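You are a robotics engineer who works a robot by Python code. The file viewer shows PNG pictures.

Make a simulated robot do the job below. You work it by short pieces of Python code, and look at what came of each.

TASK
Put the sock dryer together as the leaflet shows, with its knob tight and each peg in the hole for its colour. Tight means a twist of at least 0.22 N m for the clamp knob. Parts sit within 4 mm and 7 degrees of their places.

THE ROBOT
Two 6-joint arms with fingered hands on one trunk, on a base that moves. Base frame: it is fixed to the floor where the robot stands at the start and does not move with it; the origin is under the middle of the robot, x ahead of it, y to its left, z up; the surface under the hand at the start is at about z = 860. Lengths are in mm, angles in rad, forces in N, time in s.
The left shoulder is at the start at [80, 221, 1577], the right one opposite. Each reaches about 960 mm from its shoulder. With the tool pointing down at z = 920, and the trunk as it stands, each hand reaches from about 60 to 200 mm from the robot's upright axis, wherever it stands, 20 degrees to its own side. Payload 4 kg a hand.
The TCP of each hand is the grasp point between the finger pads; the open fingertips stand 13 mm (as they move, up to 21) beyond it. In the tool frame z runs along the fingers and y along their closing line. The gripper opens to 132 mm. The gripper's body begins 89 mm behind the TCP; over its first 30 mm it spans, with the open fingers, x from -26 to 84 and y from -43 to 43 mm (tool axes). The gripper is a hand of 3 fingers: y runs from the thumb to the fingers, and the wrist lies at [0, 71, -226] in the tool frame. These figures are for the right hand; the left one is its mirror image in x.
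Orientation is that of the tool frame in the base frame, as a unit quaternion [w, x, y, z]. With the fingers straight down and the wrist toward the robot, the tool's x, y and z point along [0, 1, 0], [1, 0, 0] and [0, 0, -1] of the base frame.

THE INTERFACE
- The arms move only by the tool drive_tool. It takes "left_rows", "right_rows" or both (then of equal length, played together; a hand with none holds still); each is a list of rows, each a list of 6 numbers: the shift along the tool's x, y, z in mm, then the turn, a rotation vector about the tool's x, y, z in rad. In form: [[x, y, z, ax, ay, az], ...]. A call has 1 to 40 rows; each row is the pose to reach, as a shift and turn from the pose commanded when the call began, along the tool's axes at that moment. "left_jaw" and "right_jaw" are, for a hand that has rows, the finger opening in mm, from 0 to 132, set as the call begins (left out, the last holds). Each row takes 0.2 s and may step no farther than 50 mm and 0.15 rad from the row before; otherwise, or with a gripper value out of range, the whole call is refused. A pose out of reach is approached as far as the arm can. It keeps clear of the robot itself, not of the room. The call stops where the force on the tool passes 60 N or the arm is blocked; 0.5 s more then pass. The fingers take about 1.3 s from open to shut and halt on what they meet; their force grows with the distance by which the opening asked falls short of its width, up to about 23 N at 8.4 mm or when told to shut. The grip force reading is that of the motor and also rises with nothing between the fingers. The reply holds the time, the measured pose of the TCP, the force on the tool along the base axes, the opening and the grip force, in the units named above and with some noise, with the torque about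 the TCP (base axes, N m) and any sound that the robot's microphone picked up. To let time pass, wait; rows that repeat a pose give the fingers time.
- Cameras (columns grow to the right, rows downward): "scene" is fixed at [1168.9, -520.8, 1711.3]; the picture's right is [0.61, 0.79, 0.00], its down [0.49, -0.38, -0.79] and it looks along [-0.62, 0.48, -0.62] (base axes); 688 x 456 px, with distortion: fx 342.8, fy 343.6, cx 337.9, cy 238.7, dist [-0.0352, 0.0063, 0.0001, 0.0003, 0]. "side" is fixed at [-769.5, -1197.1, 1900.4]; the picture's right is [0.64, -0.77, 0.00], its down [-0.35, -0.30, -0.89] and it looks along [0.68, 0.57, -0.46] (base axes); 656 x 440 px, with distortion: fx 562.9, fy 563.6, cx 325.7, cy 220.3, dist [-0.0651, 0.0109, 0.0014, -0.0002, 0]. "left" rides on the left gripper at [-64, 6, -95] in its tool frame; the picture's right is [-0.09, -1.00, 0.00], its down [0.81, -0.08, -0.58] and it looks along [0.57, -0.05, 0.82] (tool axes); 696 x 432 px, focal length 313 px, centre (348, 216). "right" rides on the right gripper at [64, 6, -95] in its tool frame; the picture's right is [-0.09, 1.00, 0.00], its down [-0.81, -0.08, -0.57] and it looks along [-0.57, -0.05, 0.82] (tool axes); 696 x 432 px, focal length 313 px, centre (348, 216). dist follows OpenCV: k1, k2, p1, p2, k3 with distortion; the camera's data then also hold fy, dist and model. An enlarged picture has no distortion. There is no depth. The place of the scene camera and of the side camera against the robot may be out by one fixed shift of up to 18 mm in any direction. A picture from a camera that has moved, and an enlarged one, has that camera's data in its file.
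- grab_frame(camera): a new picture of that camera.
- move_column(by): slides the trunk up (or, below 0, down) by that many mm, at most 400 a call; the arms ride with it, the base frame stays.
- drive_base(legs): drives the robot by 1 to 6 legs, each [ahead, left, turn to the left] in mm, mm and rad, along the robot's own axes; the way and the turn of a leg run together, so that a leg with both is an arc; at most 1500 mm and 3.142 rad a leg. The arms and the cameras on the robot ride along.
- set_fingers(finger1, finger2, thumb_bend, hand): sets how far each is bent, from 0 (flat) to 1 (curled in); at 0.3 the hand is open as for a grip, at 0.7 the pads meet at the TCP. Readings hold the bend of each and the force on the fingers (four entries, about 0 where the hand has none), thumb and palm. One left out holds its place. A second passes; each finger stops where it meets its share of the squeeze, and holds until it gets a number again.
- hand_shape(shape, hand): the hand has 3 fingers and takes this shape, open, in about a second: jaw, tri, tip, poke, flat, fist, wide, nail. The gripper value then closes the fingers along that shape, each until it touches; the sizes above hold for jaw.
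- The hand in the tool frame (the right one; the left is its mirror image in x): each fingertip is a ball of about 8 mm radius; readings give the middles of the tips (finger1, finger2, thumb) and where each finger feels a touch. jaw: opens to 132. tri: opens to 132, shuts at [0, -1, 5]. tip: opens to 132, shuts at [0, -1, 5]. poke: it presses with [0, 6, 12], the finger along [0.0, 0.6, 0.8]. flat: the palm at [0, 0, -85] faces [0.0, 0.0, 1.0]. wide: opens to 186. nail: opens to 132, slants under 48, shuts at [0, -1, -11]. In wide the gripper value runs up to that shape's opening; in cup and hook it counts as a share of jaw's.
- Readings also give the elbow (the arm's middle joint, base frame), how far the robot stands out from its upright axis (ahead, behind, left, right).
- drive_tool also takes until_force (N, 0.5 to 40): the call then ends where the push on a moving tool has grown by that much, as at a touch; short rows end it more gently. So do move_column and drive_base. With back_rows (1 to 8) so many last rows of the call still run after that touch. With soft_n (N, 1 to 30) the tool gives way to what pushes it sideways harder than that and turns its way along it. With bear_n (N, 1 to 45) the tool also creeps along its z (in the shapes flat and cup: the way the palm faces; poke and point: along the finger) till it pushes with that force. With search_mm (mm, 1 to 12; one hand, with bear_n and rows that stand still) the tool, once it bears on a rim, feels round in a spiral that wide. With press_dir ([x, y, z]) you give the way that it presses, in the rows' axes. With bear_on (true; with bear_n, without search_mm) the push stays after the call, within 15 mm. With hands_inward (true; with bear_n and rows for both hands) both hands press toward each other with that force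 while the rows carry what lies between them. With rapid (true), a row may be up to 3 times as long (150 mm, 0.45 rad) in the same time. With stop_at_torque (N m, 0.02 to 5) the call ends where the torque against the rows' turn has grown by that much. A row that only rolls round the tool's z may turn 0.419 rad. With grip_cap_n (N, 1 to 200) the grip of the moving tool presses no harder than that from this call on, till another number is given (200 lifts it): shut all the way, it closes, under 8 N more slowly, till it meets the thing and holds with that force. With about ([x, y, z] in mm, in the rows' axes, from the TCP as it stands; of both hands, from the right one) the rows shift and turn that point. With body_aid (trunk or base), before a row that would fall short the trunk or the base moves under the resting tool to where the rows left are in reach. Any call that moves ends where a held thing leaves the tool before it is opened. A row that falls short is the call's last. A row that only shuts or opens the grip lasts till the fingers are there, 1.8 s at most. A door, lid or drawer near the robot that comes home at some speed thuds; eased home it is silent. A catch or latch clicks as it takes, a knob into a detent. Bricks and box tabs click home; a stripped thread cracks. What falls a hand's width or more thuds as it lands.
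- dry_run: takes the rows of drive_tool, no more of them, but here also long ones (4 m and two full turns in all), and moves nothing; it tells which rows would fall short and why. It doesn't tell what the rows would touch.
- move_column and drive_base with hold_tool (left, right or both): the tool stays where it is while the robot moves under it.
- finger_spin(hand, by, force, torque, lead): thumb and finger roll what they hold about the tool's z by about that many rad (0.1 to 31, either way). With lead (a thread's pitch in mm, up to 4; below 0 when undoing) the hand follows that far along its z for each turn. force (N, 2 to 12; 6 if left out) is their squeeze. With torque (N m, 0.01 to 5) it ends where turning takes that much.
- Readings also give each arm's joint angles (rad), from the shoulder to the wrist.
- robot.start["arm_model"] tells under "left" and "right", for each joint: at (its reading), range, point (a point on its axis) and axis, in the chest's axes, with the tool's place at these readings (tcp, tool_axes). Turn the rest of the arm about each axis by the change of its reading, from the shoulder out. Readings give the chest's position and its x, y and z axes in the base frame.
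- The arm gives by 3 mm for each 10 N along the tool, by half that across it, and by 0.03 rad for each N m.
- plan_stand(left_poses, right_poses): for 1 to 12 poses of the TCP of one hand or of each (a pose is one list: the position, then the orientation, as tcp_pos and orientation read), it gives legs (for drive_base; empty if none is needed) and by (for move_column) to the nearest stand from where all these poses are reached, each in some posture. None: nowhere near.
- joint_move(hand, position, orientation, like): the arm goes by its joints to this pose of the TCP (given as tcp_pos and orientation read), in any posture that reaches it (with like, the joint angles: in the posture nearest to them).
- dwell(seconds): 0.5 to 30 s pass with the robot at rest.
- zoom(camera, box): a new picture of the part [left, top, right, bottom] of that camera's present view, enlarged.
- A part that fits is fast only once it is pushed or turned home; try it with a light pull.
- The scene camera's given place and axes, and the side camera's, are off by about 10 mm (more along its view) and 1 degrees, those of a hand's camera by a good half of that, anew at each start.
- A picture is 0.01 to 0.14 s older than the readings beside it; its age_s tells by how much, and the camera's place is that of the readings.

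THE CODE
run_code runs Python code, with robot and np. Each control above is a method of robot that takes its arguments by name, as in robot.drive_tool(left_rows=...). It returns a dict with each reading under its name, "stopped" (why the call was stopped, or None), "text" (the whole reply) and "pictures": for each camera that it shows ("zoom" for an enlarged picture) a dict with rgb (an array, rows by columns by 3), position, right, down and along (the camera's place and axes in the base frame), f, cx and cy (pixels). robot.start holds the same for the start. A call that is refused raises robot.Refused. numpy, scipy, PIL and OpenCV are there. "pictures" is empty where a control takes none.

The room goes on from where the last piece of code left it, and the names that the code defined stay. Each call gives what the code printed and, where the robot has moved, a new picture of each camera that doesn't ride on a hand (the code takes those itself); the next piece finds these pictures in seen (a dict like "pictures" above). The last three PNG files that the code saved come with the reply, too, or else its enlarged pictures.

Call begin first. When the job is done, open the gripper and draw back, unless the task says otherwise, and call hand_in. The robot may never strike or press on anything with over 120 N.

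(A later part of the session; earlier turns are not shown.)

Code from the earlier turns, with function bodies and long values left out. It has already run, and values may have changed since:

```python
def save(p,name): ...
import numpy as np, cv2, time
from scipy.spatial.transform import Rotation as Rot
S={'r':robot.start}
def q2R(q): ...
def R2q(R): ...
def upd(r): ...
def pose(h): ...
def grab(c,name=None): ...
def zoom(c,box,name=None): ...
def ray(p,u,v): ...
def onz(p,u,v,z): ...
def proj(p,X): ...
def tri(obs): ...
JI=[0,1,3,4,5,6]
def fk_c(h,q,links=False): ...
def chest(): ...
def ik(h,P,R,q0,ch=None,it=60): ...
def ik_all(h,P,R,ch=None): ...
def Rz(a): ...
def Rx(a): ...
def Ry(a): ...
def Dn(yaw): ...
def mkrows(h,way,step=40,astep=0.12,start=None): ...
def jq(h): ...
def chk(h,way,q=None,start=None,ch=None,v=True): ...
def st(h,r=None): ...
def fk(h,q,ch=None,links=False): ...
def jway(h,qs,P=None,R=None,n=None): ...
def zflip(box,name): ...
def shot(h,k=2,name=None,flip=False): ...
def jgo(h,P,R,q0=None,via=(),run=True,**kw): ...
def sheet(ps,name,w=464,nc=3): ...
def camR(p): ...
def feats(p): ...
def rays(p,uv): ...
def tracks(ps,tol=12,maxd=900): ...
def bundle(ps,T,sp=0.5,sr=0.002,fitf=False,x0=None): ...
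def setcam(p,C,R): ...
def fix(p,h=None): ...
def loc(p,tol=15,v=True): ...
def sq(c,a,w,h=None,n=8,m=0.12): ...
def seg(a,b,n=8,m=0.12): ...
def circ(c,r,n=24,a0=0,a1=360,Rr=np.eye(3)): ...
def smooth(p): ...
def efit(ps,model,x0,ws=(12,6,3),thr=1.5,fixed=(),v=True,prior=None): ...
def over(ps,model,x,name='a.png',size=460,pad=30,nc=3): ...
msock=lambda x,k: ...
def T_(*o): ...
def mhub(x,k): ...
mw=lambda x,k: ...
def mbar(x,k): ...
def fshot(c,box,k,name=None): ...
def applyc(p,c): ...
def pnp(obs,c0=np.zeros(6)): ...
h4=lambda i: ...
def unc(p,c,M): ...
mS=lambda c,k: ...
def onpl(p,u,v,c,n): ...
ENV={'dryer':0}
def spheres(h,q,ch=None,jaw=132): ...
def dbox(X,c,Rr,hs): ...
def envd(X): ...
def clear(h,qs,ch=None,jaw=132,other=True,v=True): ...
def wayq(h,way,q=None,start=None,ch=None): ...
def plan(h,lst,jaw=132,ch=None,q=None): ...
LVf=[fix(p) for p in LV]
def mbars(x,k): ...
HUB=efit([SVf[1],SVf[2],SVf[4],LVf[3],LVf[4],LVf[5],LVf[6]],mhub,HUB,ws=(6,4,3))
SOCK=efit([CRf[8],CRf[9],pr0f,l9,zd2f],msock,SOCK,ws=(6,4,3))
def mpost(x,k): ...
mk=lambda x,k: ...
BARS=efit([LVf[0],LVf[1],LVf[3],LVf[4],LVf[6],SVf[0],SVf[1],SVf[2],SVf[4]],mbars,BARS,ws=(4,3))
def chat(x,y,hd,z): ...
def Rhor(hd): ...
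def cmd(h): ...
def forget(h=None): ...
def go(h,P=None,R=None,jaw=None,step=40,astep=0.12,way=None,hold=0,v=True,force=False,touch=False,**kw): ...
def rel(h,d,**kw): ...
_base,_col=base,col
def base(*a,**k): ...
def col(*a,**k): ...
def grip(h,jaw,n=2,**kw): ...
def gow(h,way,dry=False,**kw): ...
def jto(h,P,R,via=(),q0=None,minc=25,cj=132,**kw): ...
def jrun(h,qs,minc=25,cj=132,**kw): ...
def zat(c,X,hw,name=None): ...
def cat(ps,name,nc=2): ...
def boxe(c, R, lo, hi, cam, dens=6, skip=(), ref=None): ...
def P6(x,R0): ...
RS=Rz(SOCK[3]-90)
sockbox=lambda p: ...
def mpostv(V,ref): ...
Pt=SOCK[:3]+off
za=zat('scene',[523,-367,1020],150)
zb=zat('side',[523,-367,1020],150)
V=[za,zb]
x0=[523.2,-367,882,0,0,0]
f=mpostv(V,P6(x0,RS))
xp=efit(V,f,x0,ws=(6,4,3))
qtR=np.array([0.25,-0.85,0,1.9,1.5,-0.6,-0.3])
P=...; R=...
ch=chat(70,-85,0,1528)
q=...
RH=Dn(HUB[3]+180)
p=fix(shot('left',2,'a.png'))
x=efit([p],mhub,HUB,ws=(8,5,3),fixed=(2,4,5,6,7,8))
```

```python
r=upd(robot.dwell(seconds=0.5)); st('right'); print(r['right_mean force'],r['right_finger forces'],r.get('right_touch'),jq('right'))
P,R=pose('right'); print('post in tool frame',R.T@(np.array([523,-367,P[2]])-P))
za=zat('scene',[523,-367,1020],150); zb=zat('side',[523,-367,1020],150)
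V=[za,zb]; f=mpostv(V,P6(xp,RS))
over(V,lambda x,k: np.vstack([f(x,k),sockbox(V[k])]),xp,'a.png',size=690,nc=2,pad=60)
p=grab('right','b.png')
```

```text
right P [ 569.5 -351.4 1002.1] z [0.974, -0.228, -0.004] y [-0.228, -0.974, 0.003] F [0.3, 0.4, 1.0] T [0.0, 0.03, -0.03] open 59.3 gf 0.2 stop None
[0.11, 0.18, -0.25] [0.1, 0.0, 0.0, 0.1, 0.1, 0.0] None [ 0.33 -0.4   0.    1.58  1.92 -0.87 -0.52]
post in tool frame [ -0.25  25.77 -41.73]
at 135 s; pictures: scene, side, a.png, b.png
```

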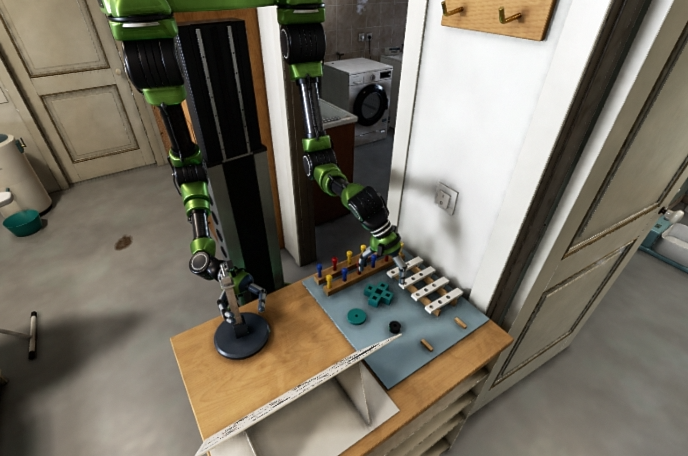

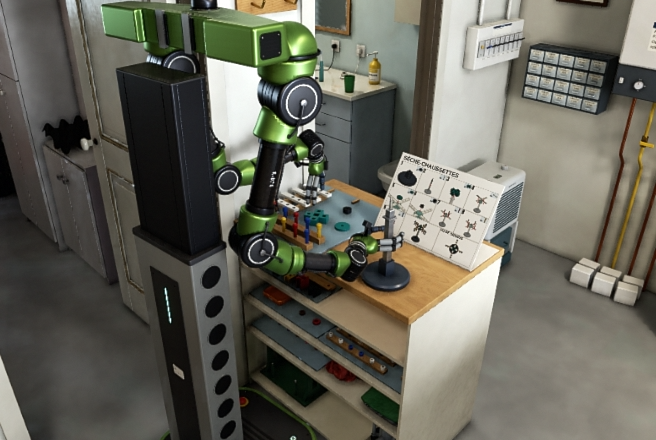

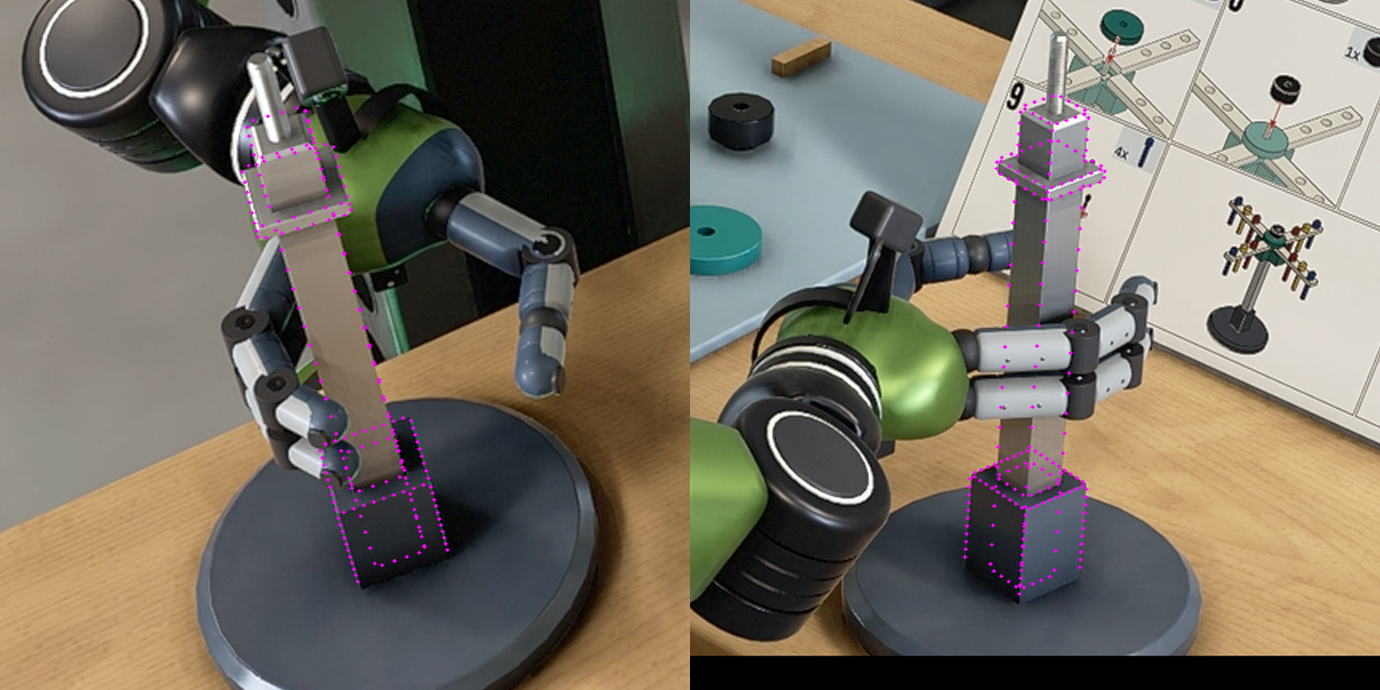

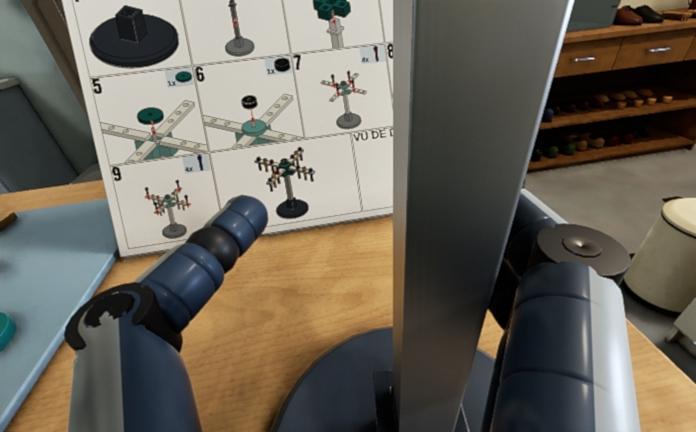

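```python
rows,_=mkrows('right',jway('right',[qtR])); print(robot.dry_run(right_rows=rows)['text'][:400])
_go=go
def go(h,P=None,R=None,way=None,**kw):
    way=way or [(P,R)]
    r=_go(h,way=way,**kw)
    Pt=way[-1][0]
    if not r['stopped'] and Pt is not None and not any(k in kw for k in ('bear_n','soft_n')) and np.linalg.norm(pose(h)[0]-np.array(Pt))>9:
        raise Exception('FELL SHORT %s %s\n%s'%(h,pose(h)[0]-np.array(Pt),[l for l in r['text'].split('\n') if 'short' in l]))
    return r
def base(x,y,hd,z=None,minc=20,jaws=None,**k):
    bx,by,bh=S['r']['robot x, y, heading']; cz=S['r']['chest position'][2]
    if minc is not None:
        for h in ('left','right'):
            for t in (0.25,0.5,0.75,1):
                b=clear(h,[jq(h)],chat(bx+(x-bx)*t,by+(y-by)*t,np.degrees(bh)+(hd-np.degrees(bh))*t,cz),jaw=S['r'][h+'_opening'],other=False,v=False)
                assert min(v[0] for v in b.values())>=minc,(h,t,b)
    forget(); return _base(x,y,hd,**k)
rel('left',[0,0,60])
grip('right',125,4)
r=base(-45,-86,0,minc=None,until_force=5); st('right')
```

```text
right hand would fall short: row 1, 2, 3, 4, 5, 6 (row 1: the arm would meet the robot's body; short by 36.0 mm and 0.087 rad; no clear posture reaches the last pose from here; it does with the base 100.0 mm ahead and 0.0 to the left; it does with the tool turned by [0.035, -0.14, 0.227] rad about the base axes; with body_aid the robot looks for a place from which the rows are in reach)
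right fing
left P [ 663.7   48.8 1040.3] z [-0.006, -0.001, -1.0] y [-0.928, -0.373, 0.006] F [0.1, -0.7, -0.4] T [-0.01, -0.01, 0.02] open 113.3 gf 0.1 stop None
right P [ 569.4 -351.4 1002.1] z [0.974, -0.228, -0.004] y [-0.228, -0.974, 0.003] F [0.5, 0.7, 0.5] T [0.02, 0.02, -0.02] open 125.7 gf 0.0 stop None
  tips [[12.1, 69.4, 3.8], [-11.6, 70.8, 4.0], [-0.6, -71.3, 5.6]] [0.0, 0.1, 0.0, 0.0, 0.1, 0.0]
base [-44.1, -81.4, -0.003] [-42.0, -84.4, 1529.0] None
right P [ 453.5 -351.3 1002. ] z [0.973, -0.229, -0.004] y [-0.229, -0.973, 0.002] F [0.0, -0.5, -0.1] T [0.03, 0.01, 0.03] open 125.7 gf 0.2 stop None
at 141 s; pictures: scene, side
```

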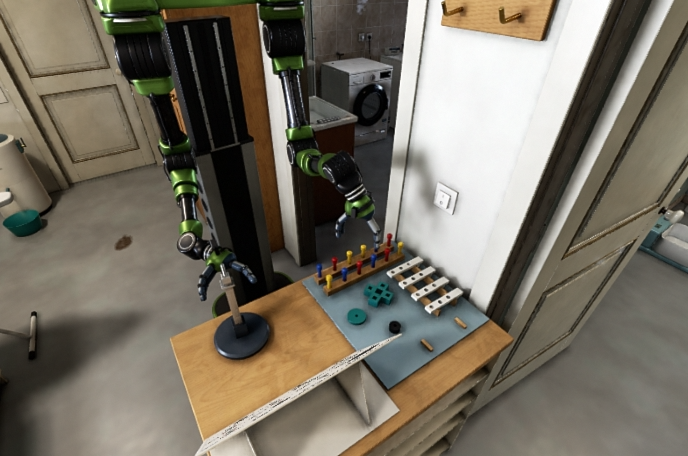

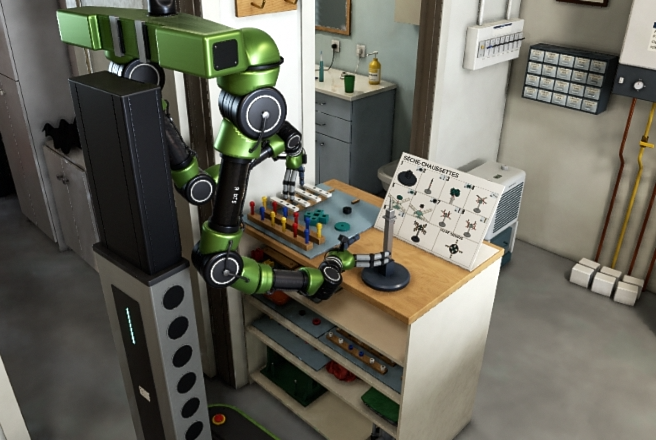

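```python
_gow=gow
def gow(h,way,dry=True,**kw): return _gow(h,way,dry=dry,**kw)
base(-200,-86,0)
qa=np.array([0.6,-0.05,0,1.6,1.6,-0.8,-0.4]); qpR=np.array([1.15,0.05,0,1.7,1.0,-0.8,-0.6])
for qq in (qa,qpR): print(fk('right',qq)[0])
jrun('right',[qa,qpR],jaw=60)
base(70,-85,0)
```

```text
base [-201.2, -93.5, 0.008] [-197.0, -90.0, 1528.3] None
[ 408.58 -549.84 1136.34]
[ 234.88 -812.49 1198.5 ]
  clear {}
right P [ 233.6 -811.8 1196.6] z [0.672, -0.643, 0.368] y [-0.54, -0.084, 0.837] F [0.1, -0.2, 0.5] T [-0.01, 0.0, -0.01] open 59.7 gf 0.0 stop None
base [71.5, -78.1, 0.001] [71.1, -82.0, 1528.8] None
at 150 s; pictures: scene, side
```

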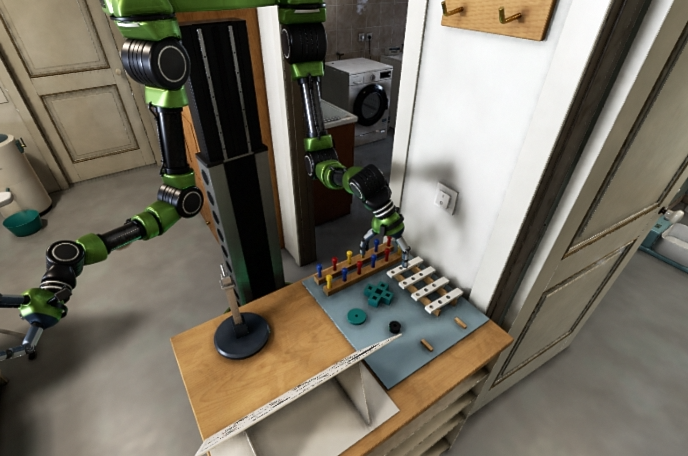

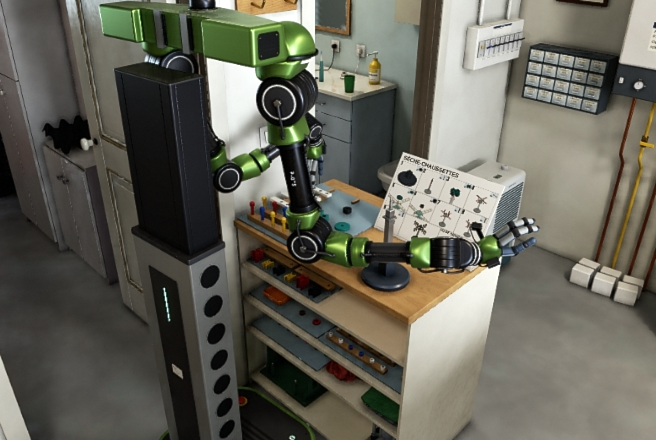

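```python
Ph=np.array([660.5,49.0,887.5])
go('left',Ph+[0,0,75],RH,jaw=106)
go('left',Ph+[0,0,28],RH,step=20)
r=go('left',Ph,RH,step=6,until_force=4,hold=1)
p0=fix(shot('left',2))
x=efit([p0],mhub,HUB,ws=(12,8,5,3),fixed=(2,4,5,6,7,8)); P,R=pose('left'); print('hub in tool',R.T@(x[:3]-P)); over([p0],mhub,x,'a.png',size=600,pad=200)
```

```text
left P [664.9  52.7 959.2] z [-0.002, 0.004, -1.0] y [-0.926, -0.377, 0.001] F [-0.1, -0.5, -1.3] T [0.0, -0.01, -0.03] open 104.2 gf 0.0 stop None
left P [660.5  48.1 913.3] z [0.002, -0.001, -1.0] y [-0.926, -0.377, -0.001] F [0.1, 0.1, 0.6] T [0.0, 0.01, 0.0] open 103.8 gf 0.1 stop None
left P [659.5  46.2 888.9] z [0.002, -0.001, -1.0] y [-0.926, -0.377, -0.001] F [0.7, 0.2, -0.1] T [0.0, 0.01, -0.03] open 103.8 gf 0.0 stop None
fit [660.03  49.95 893.73  22.33  44.91  32.12  20.79  31.08  12.39] n 124 med 1.53 inl 0.46
hub in tool [-3.26 -1.91 -4.84]
at 153 s; pictures: scene, side, a.png
```

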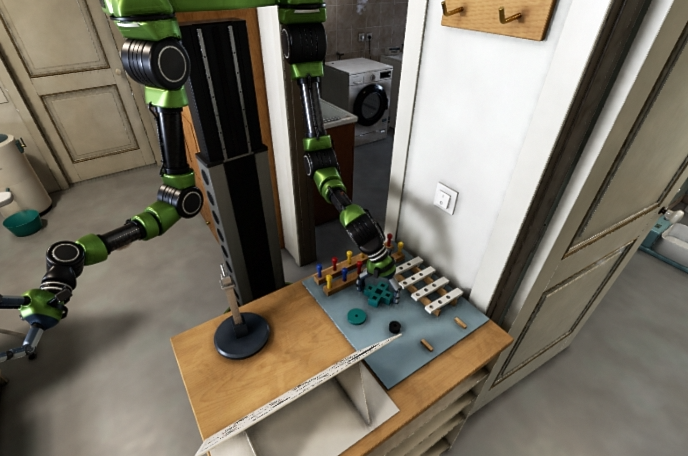

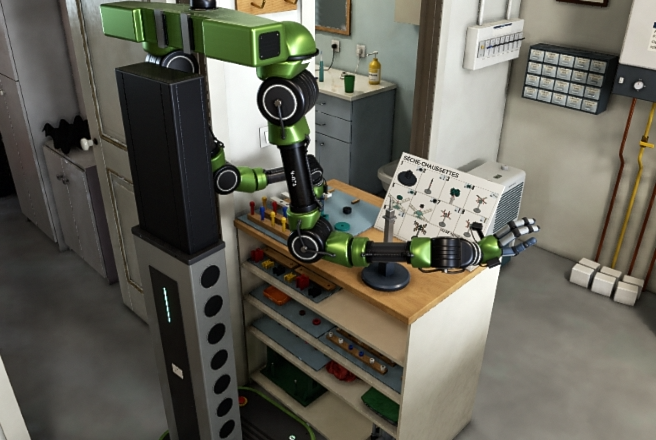

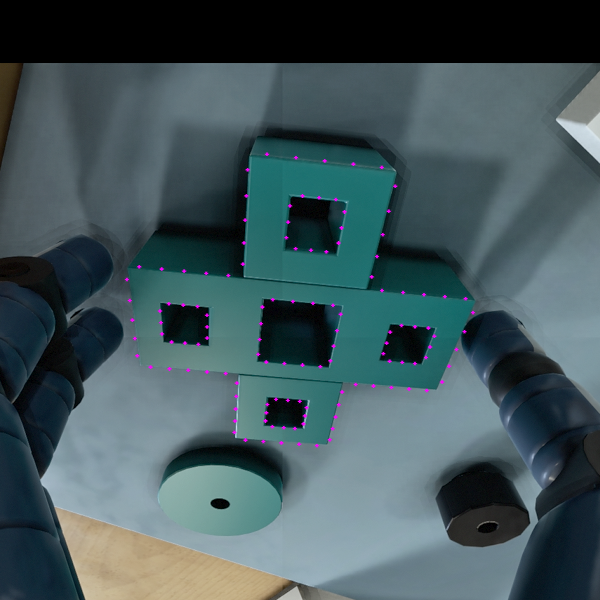

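```python
def xf(M,c,R): return np.c_[M[:,:3]@R.T+c,M[:,3:]@R.T]
def fitpose(V,Ml,c0,R0,prior=(5,5,5,2,2,3),ws=(12,8,5,3),name=None,v=True,**kw):
    f=lambda x,k: xf(Ml[k] if isinstance(Ml,list) else Ml,*P6(x,R0))
    x=efit(V,f,[*c0,0,0,0],ws=ws,prior=prior,v=v)
    if name: over(V,f,x,name,**kw)
    return P6(x,R0)
def intool(h,c,R):
    P,Rt=pose(h); return Rt.T@(c-P),Rt.T@R
def ang(R): return np.degrees(Rot.from_matrix(R).as_rotvec())
MHUB=mhub(np.r_[0,0,0,0,HUB[4:]],0)
c,R=fitpose([p0],MHUB,HUB[:3],Rz(HUB[3]),prior=(5,5,5,.3,.3,3)); ct,Rt=intool('left',c,R); print(ct)
P,Rm=pose('left')
rel('left',Rm@(ct-[0,-0.3,-6.5]),step=3,hold=1)
p0=fix(shot('left',2)); c,R=fitpose([p0],MHUB,HUB[:3],Rz(HUB[3]),prior=(5,5,5,.3,.3,3),name='a.png',size=600,pad=200); ct,Rt=intool('left',c,R); print(ct)
```

```text
fit [660.49  49.12 892.44   0.11   0.31   0.16] n 130 med 0.59 inl 0.94
[-2.32 -2.03 -3.54]
left P [660.7  48.5 885.7] z [0.002, -0.001, -1.0] y [-0.926, -0.377, -0.001] F [-0.2, -0.3, -1.1] T [0.03, 0.04, -0.04] open 103.8 gf 0.0 stop None
fit [660.52  48.97 894.31  -0.03   0.15   0.12] n 130 med 0.70 inl 0.93
[-0.49 -0.02 -8.62]
at 154 s; pictures: scene, side, a.png
```

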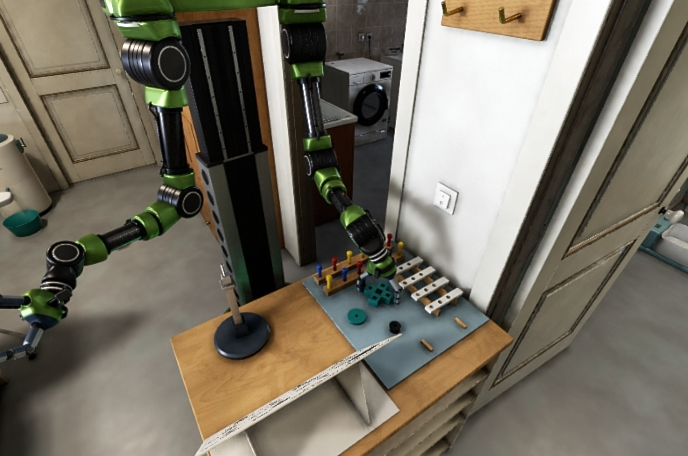

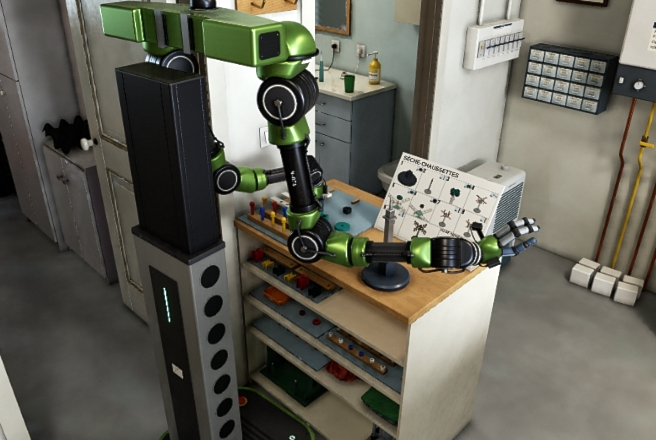

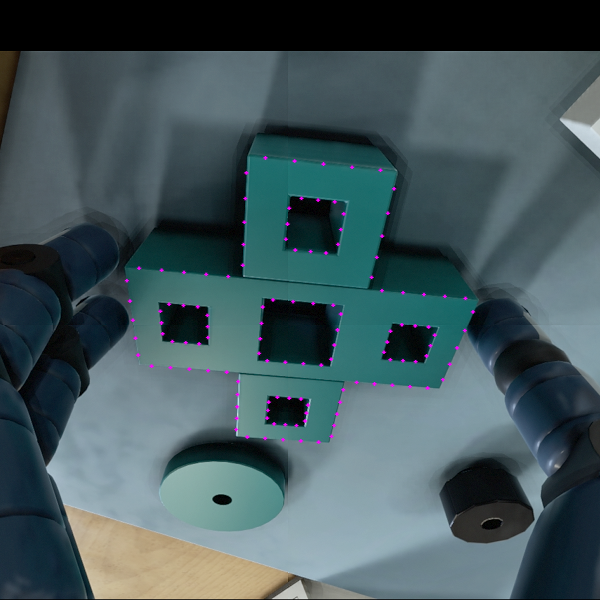

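```python
grip('left',0,4)
rel('left',[0,0,20],step=7); r=rel('left',[0,0,100],step=30,hold=2); print(r['left_touch'],r['left_mean force'])
p0=fix(shot('left',2)); P,Rm=pose('left')
c,R=fitpose([p0],MHUB,P+Rm@ct,Rm@Rt,prior=(5,5,5,3,3,3),name='a.png',size=600,pad=200); ct,Rt=intool('left',c,R); print(ct,Rt)
```

```text
left P [660.6  48.4 885.5] z [0.002, -0.001, -1.0] y [-0.926, -0.377, -0.001] F [0.2, -0.2, -1.5] T [-0.02, 0.03, -0.02] open 83.1 gf 23.5 stop None
  tips [[-12.2, 50.1, 5.2], [12.0, 49.6, 5.2], [0.8, -50.8, 4.3]] [11.9, 11.8, 0.1, 0.0, 23.8, 0.0]
left P [661.2  48.9 905.6] z [0.004, -0.001, -1.0] y [-0.926, -0.377, -0.004] F [0.4, -0.4, -0.9] T [-0.01, -0.03, -0.01] open 83.1 gf 22.9 stop None
left P [ 663.5   50.  1007.2] z [0.004, -0.001, -1.0] y [-0.926, -0.377, -0.004] F [0.8, -0.4, -2.0] T [0.02, 0.0, -0.03] open 83.1 gf 22.8 stop None
[[-12.5, 44.8, 5.2], [11.5, 44.6, 5.2], [-0.1, -45.7, 4.0]] [-0.34, 0.38, -0.74]
fit [ 663.48   49.69 1016.37    0.15   -0.08   -0.22] n 130 med 0.53 inl 0.80
[ 0.3   0.1  -9.17] [[ 0. -1.  0.]
 [-1. -0. -0.]
 [ 0. -0. -1.]]
at 159 s; pictures: scene, side, a.png
```

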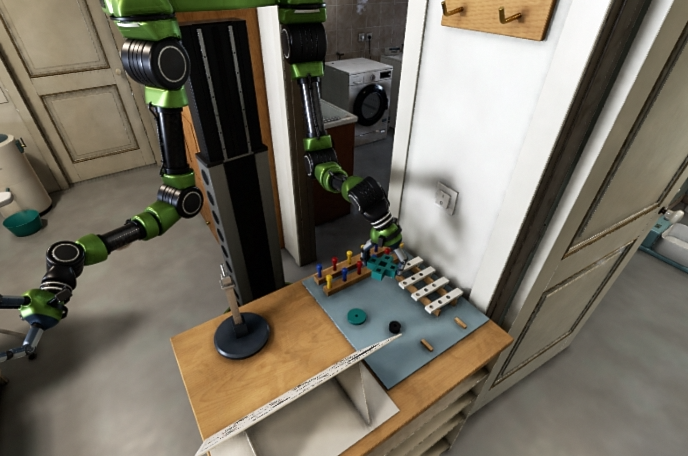

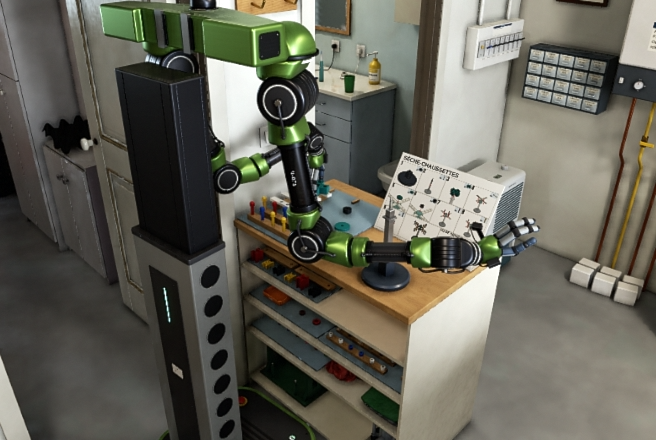

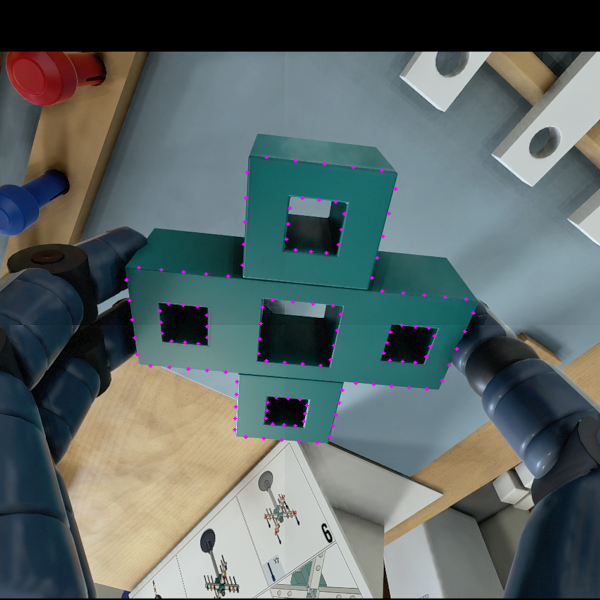

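```python
col(1570)
PC=np.array([522.6,-366.9,0]); A0=SOCK[3]-0.5
RP=Dn(A0+90)
jto('left',[600,-100,1200],Dn(180),cj=90)
jto('left',PC+[0,0,1190],RP,cj=90,hold=1)
def views(X,hw,hand=None):
    V=[zat('scene',X,hw),zat('side',X,hw)]
    if hand: V.append(fix(shot(hand,2)))
    return V
V=views(PC+[0,0,1140],60,'left'); cat(V,'a.png')
```

```text
col [75.5, -82.0, 1569.2] None
  clear {}
left P [ 600.7 -102.1 1201.2] z [-0.007, -0.001, -1.0] y [-1.0, -0.003, 0.007] F [0.5, 0.6, -2.1] T [0.04, -0.02, -0.02] open 83.0 gf 22.9 stop None
  clear {'post': (36, 'finger')}
left P [ 522.  -367.2 1188.2] z [0.0, 0.0, -1.0] y [-0.972, 0.236, 0.0] F [-0.1, 0.2, -0.9] T [-0.01, -0.01, -0.01] open 82.8 gf 23.0 stop None
at 164 s; pictures: scene, side, a.png
```

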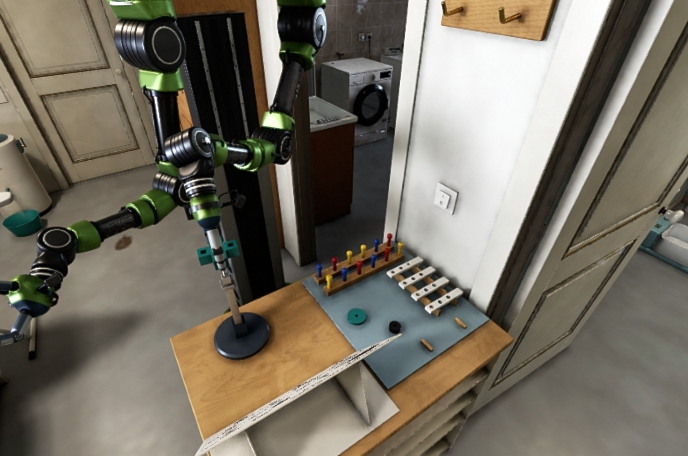

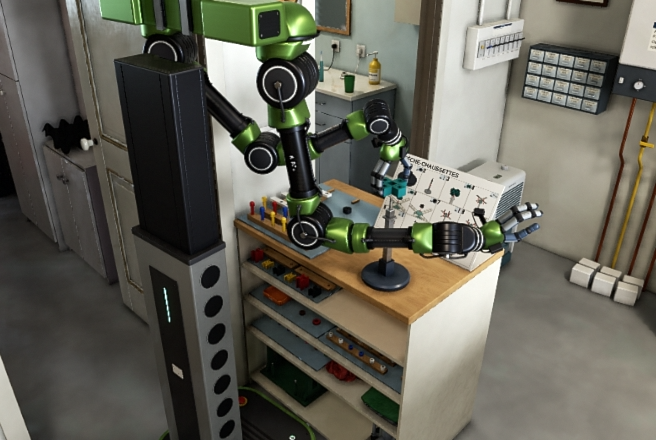

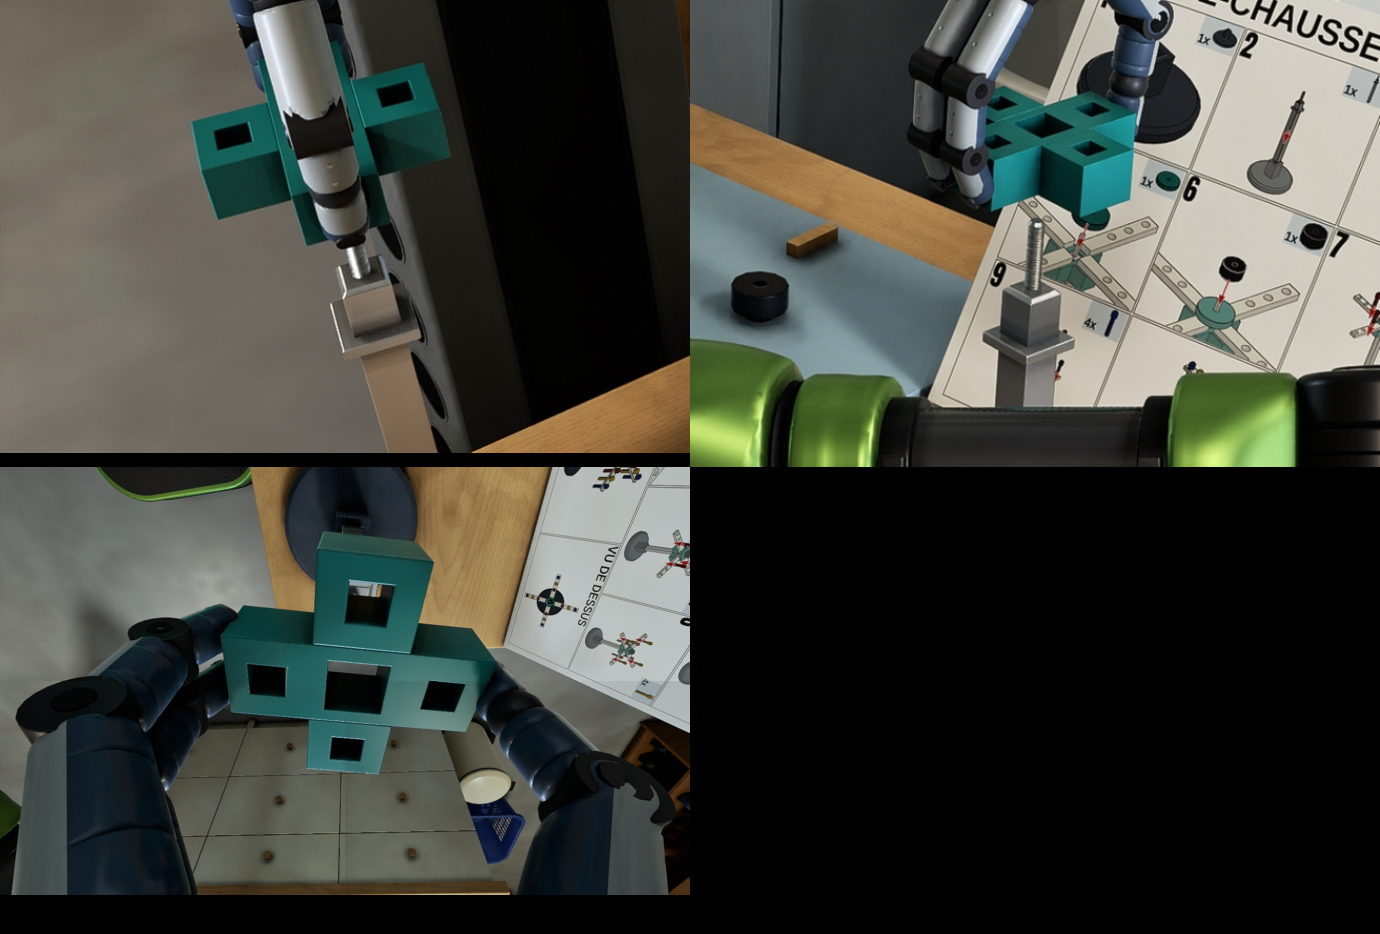

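```python
def mtop(cam):  # post top in its own frame: origin = centre of square top
    c=np.array([522.6,-366.9,1112]); o=RS.T@(np.array(cam)-c); I=np.eye(3); z=np.zeros(3)
    return np.vstack([boxe(z,I,[-9.8,-9.8,-25.5],[9.8,9.8,0],o,3,skip=[(2,0)]),boxe(z,I,[-16,-16,-31.5],[16,16,-25.5],o,4)])
cT,RT=fitpose(V[:2],[mtop(p['position']) for p in V[:2]],[522.6,-366.9,1112],RS,prior=(3,3,3,.3,.3,2),ws=(6,4,3),name='a.png')
P,Rm=pose('left')
cH,RHh=fitpose(V[:2],MHUB,P+Rm@ct,Rm@Rt,prior=(3,3,3,.5,.5,1),ws=(6,4,3),name='b.png')
print('from readings',P+Rm@ct, 'yaw hub',ang(RHh),'post',ang(RT))
pl=loc(V[2]); print('by leaflet',pl['position']-V[2]['position']+P+Rm@ct)
```

```text
fit [ 521.55 -366.66 1113.24   -0.41   -2.47   -0.93] n 187 med 0.52 inl 0.77
fit [ 521.18 -367.38 1198.8    -0.46   -0.46    0.17] n 237 med 0.44 inl 0.86
from readings [ 521.83 -367.47 1197.37] yaw hub [ -0.16  -0.45 -13.48] post [ -0.12  -2.51 -14.19]
loc n 256 d [-0.6  -0.03  0.03  0.01 -0.17 -0.19] med 0.2
by leaflet [ 521.23 -367.5  1197.4 ]
at 164 s; pictures: a.png, b.png
```

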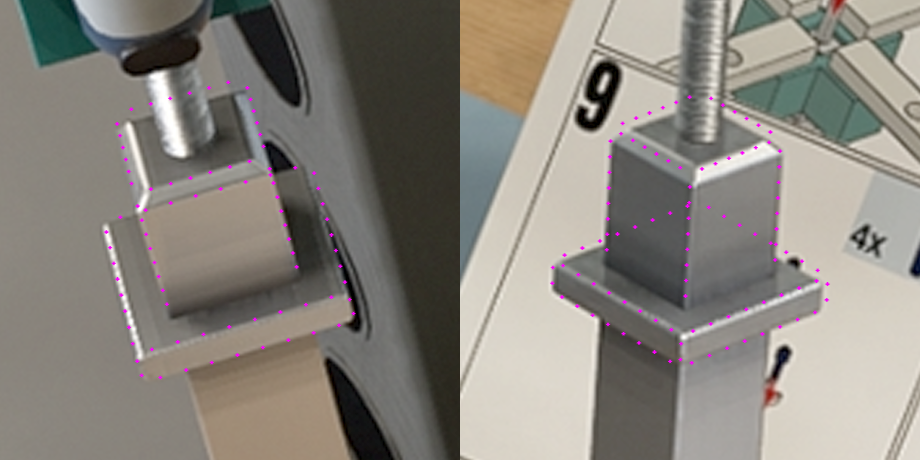

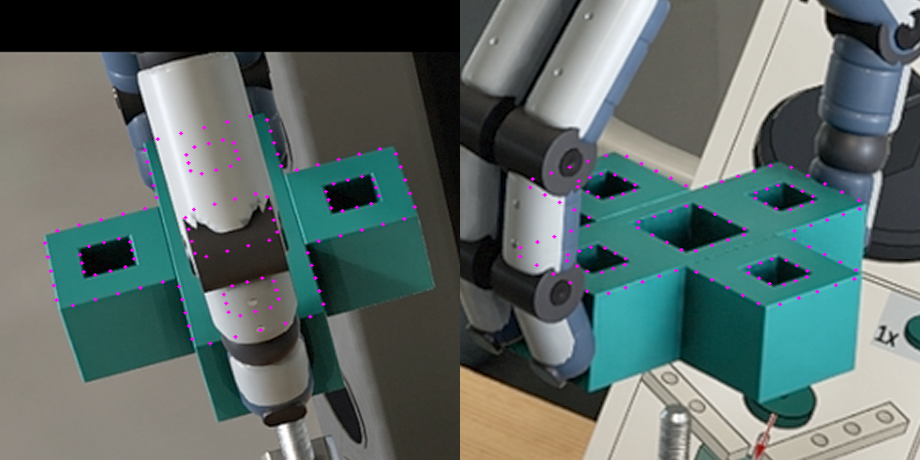

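```python
PC=np.array([522.2,-366.6,0]); RP=Dn(A0+90-0.3)
go('left',PC+[0,0,1137],RP,step=8,until_force=3)
r=go('left',PC+[0,0,1098],RP,step=2,until_force=6,touch=True)
V=views(PC+[0,0,1110],60); cat(V,'a.png')
```

```text
left P [ 523.8 -366.8 1137.8] z [0.0, 0.0, -1.0] y [-0.97, 0.243, 0.0] F [0.1, 0.2, -1.3] T [0.0, -0.02, 0.03] open 82.8 gf 23.1 stop None
left P [ 523.3 -365.9 1104.4] z [-0.001, 0.002, -1.0] y [-0.97, 0.241, 0.002] F [1.1, 0.0, 0.5] T [-0.01, 0.02, 0.0] open 82.5 gf 23.0 stop stopped in row 20 (left hand): the force on the tool changed by as much as was asked; the commanded pose now lies on the row's line, as far along as the tool got
at 172 s; pictures: scene, side, a.png
```

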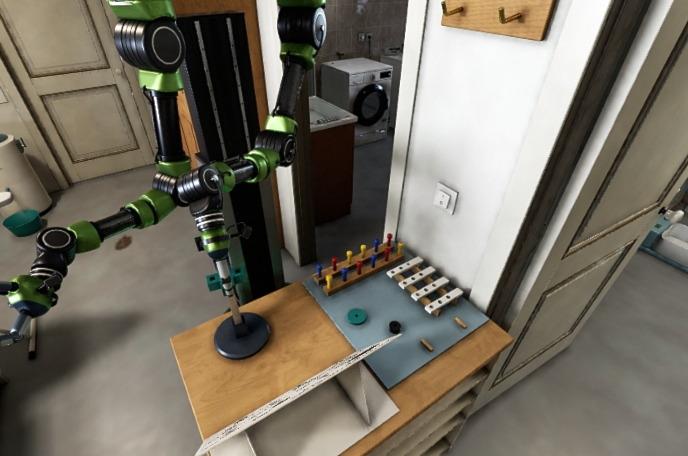

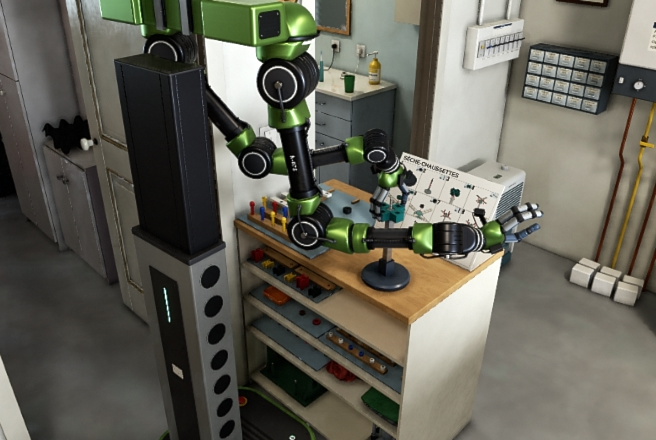

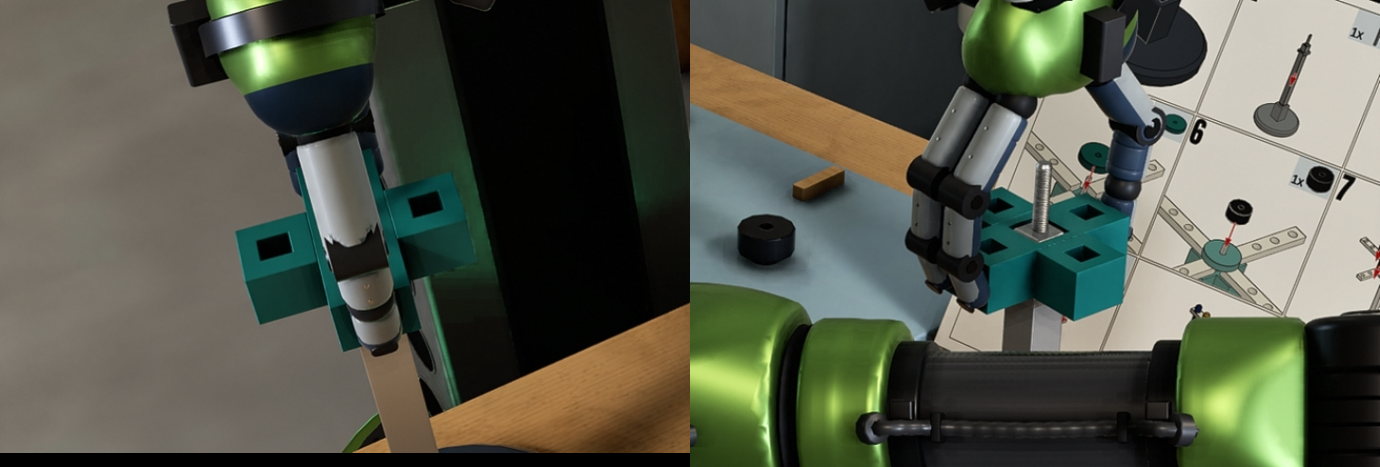

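```python
grip('left',112,3)
rel('left',[0,0,85],step=20,hold=1)
V=views(PC+[0,0,1110],60,'left'); V[2]=loc(V[2])
cH,RHh=fitpose(V,MHUB,[522.5,-366.6,1113.5],RS,prior=(3,3,3,1,1,2),ws=(8,5,3),name='a.png')
print(cH,ang(RHh))
c2,R2=fitpose(V[2:],MHUB,cH,RHh,prior=(3,3,3,1,1,2),ws=(5,3)); print(c2,ang(R2))
# rails and tenon of the bars
z=zat('side',[720,230,895],50,'b.png'); save(LVf[4],'c.png')
```

```text
left P [ 522.6 -366.1 1102.1] z [0.0, 0.0, -1.0] y [-0.97, 0.243, 0.0] F [0.4, 0.0, -0.9] T [-0.01, 0.0, 0.02] open 110.3 gf 0.1 stop None
  tips [[-11.7, 62.8, 5.1], [11.9, 63.0, 4.4], [-0.5, -65.4, 3.7]] [0.0, 0.1, 0.0, 0.0, 0.0, 0.0]
left P [ 522.5 -363.  1187.9] z [0.001, -0.002, -1.0] y [-0.97, 0.243, -0.002] F [-0.5, -0.5, -0.6] T [0.02, 0.02, 0.02] open 110.3 gf 0.0 stop None
loc n 251 d [ 0.33 -0.36  1.44 -0.56  0.37  0.34] med 0.19
fit [ 522.78 -366.14 1112.91   -0.25   -0.35   -0.74] n 374 med 0.65 inl 0.84
[ 522.78 -366.14 1112.91] [ -0.21  -0.38 -14.  ]
fit [ 522.98 -366.19 1112.44   -0.25    0.35    0.06] n 130 med 0.34 inl 0.91
[ 522.98 -366.19 1112.44] [ -0.5   -0.06 -13.94]
at 175 s; pictures: scene, side, a.png, b.png, c.png
```

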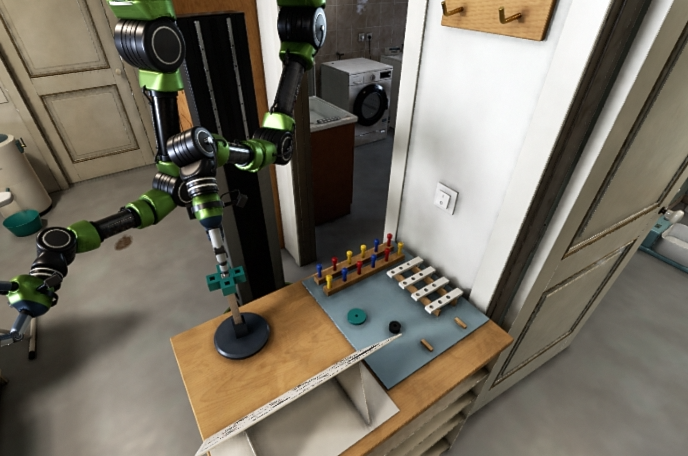

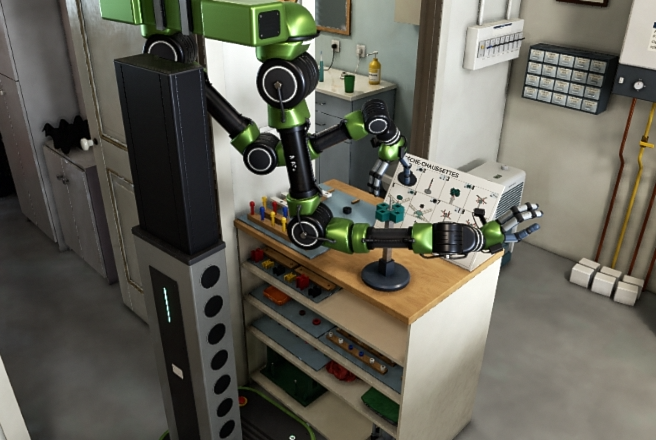

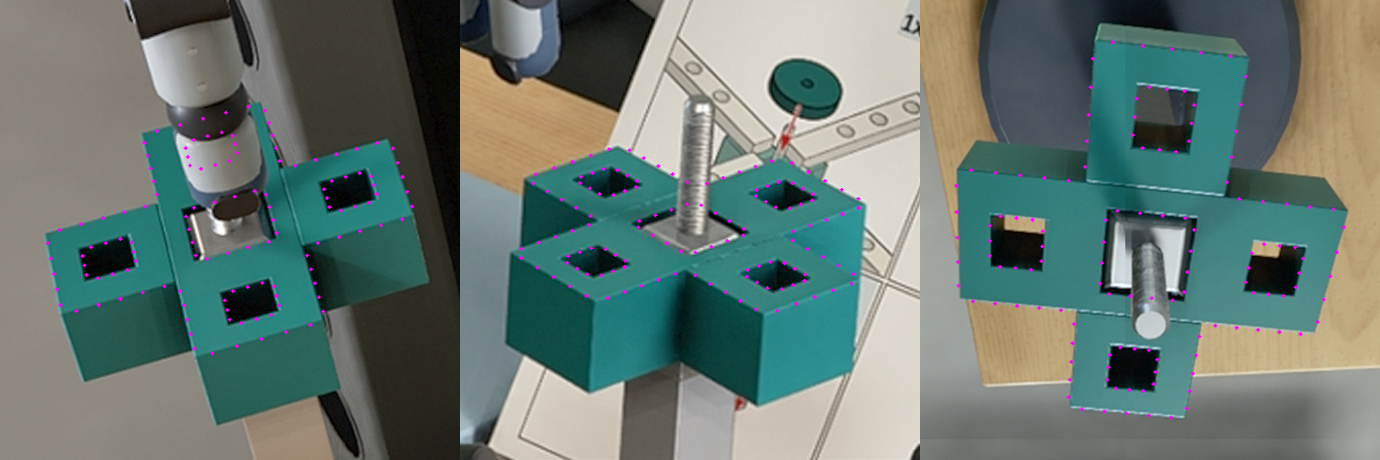

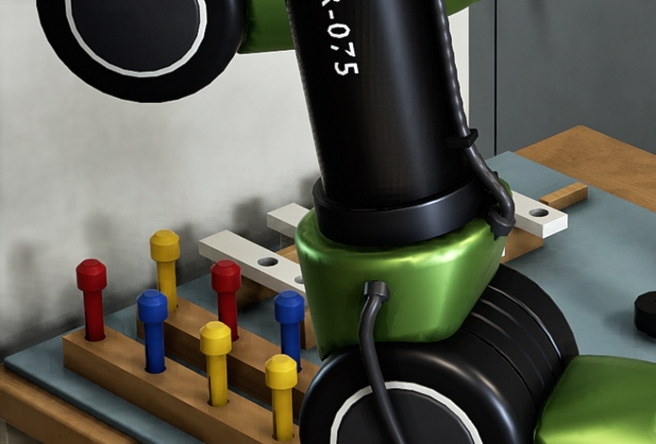

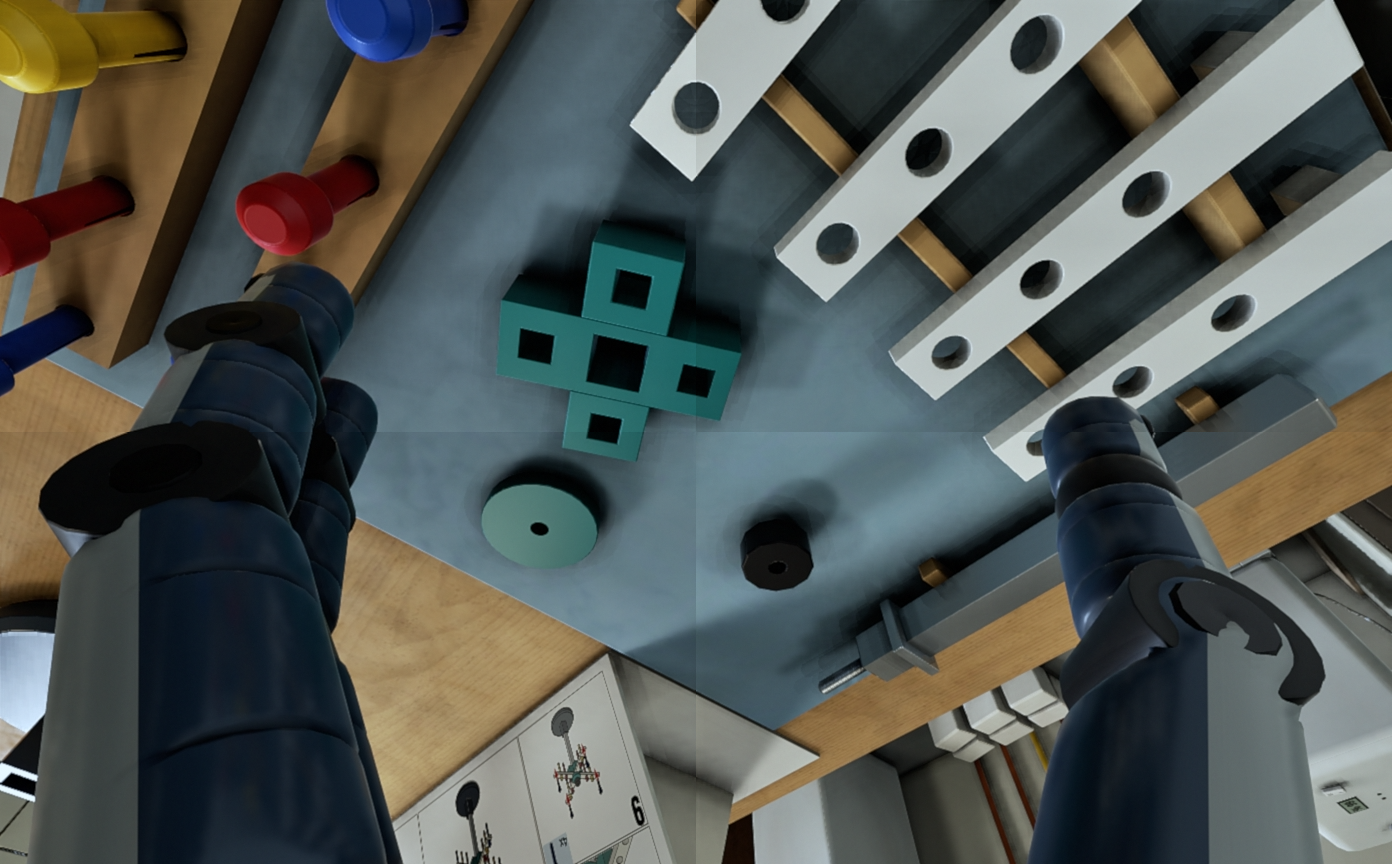

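```python
HP=np.array([522.9,-366.2,1112.7]); HA=-14.0
def barf(i): return np.array([BARS[6+3*i],BARS[7+3*i],BARS[0]]),Rz(BARS[8+3*i])
c,R=barf(2)
for n,(u,v) in dict(A1=(778,78),A2=(765,98),A3=(925,222),A4=(905,237),B1=(1130,22),B2=(1108,45),B3=(1230,178),B4=(1208,195)).items(): print(n,R.T@(onz(LVf[4],u,v,895.5)-c))
z=zat('scene',[650,320,1050],150,'a.png')
save(LVf[1],'b.png'); zw=z
print(jq('left'))
```

```text
A1 [ 20.6  104.7  -10.06]
A2 [ 14.36 103.95 -10.06]
A3 [ 22.62  38.28 -10.06]
A4 [ 15.15  39.32 -10.06]
B1 [ 94.46  39.68 -10.06]
B2 [ 87.64  39.21 -10.06]
B3 [ 94.13 -23.58 -10.06]
B4 [ 87.24 -23.55 -10.06]
[-1.02  0.62  0.    1.44 -0.46 -1.52 -2.48]
at 175 s; pictures: a.png, b.png
```

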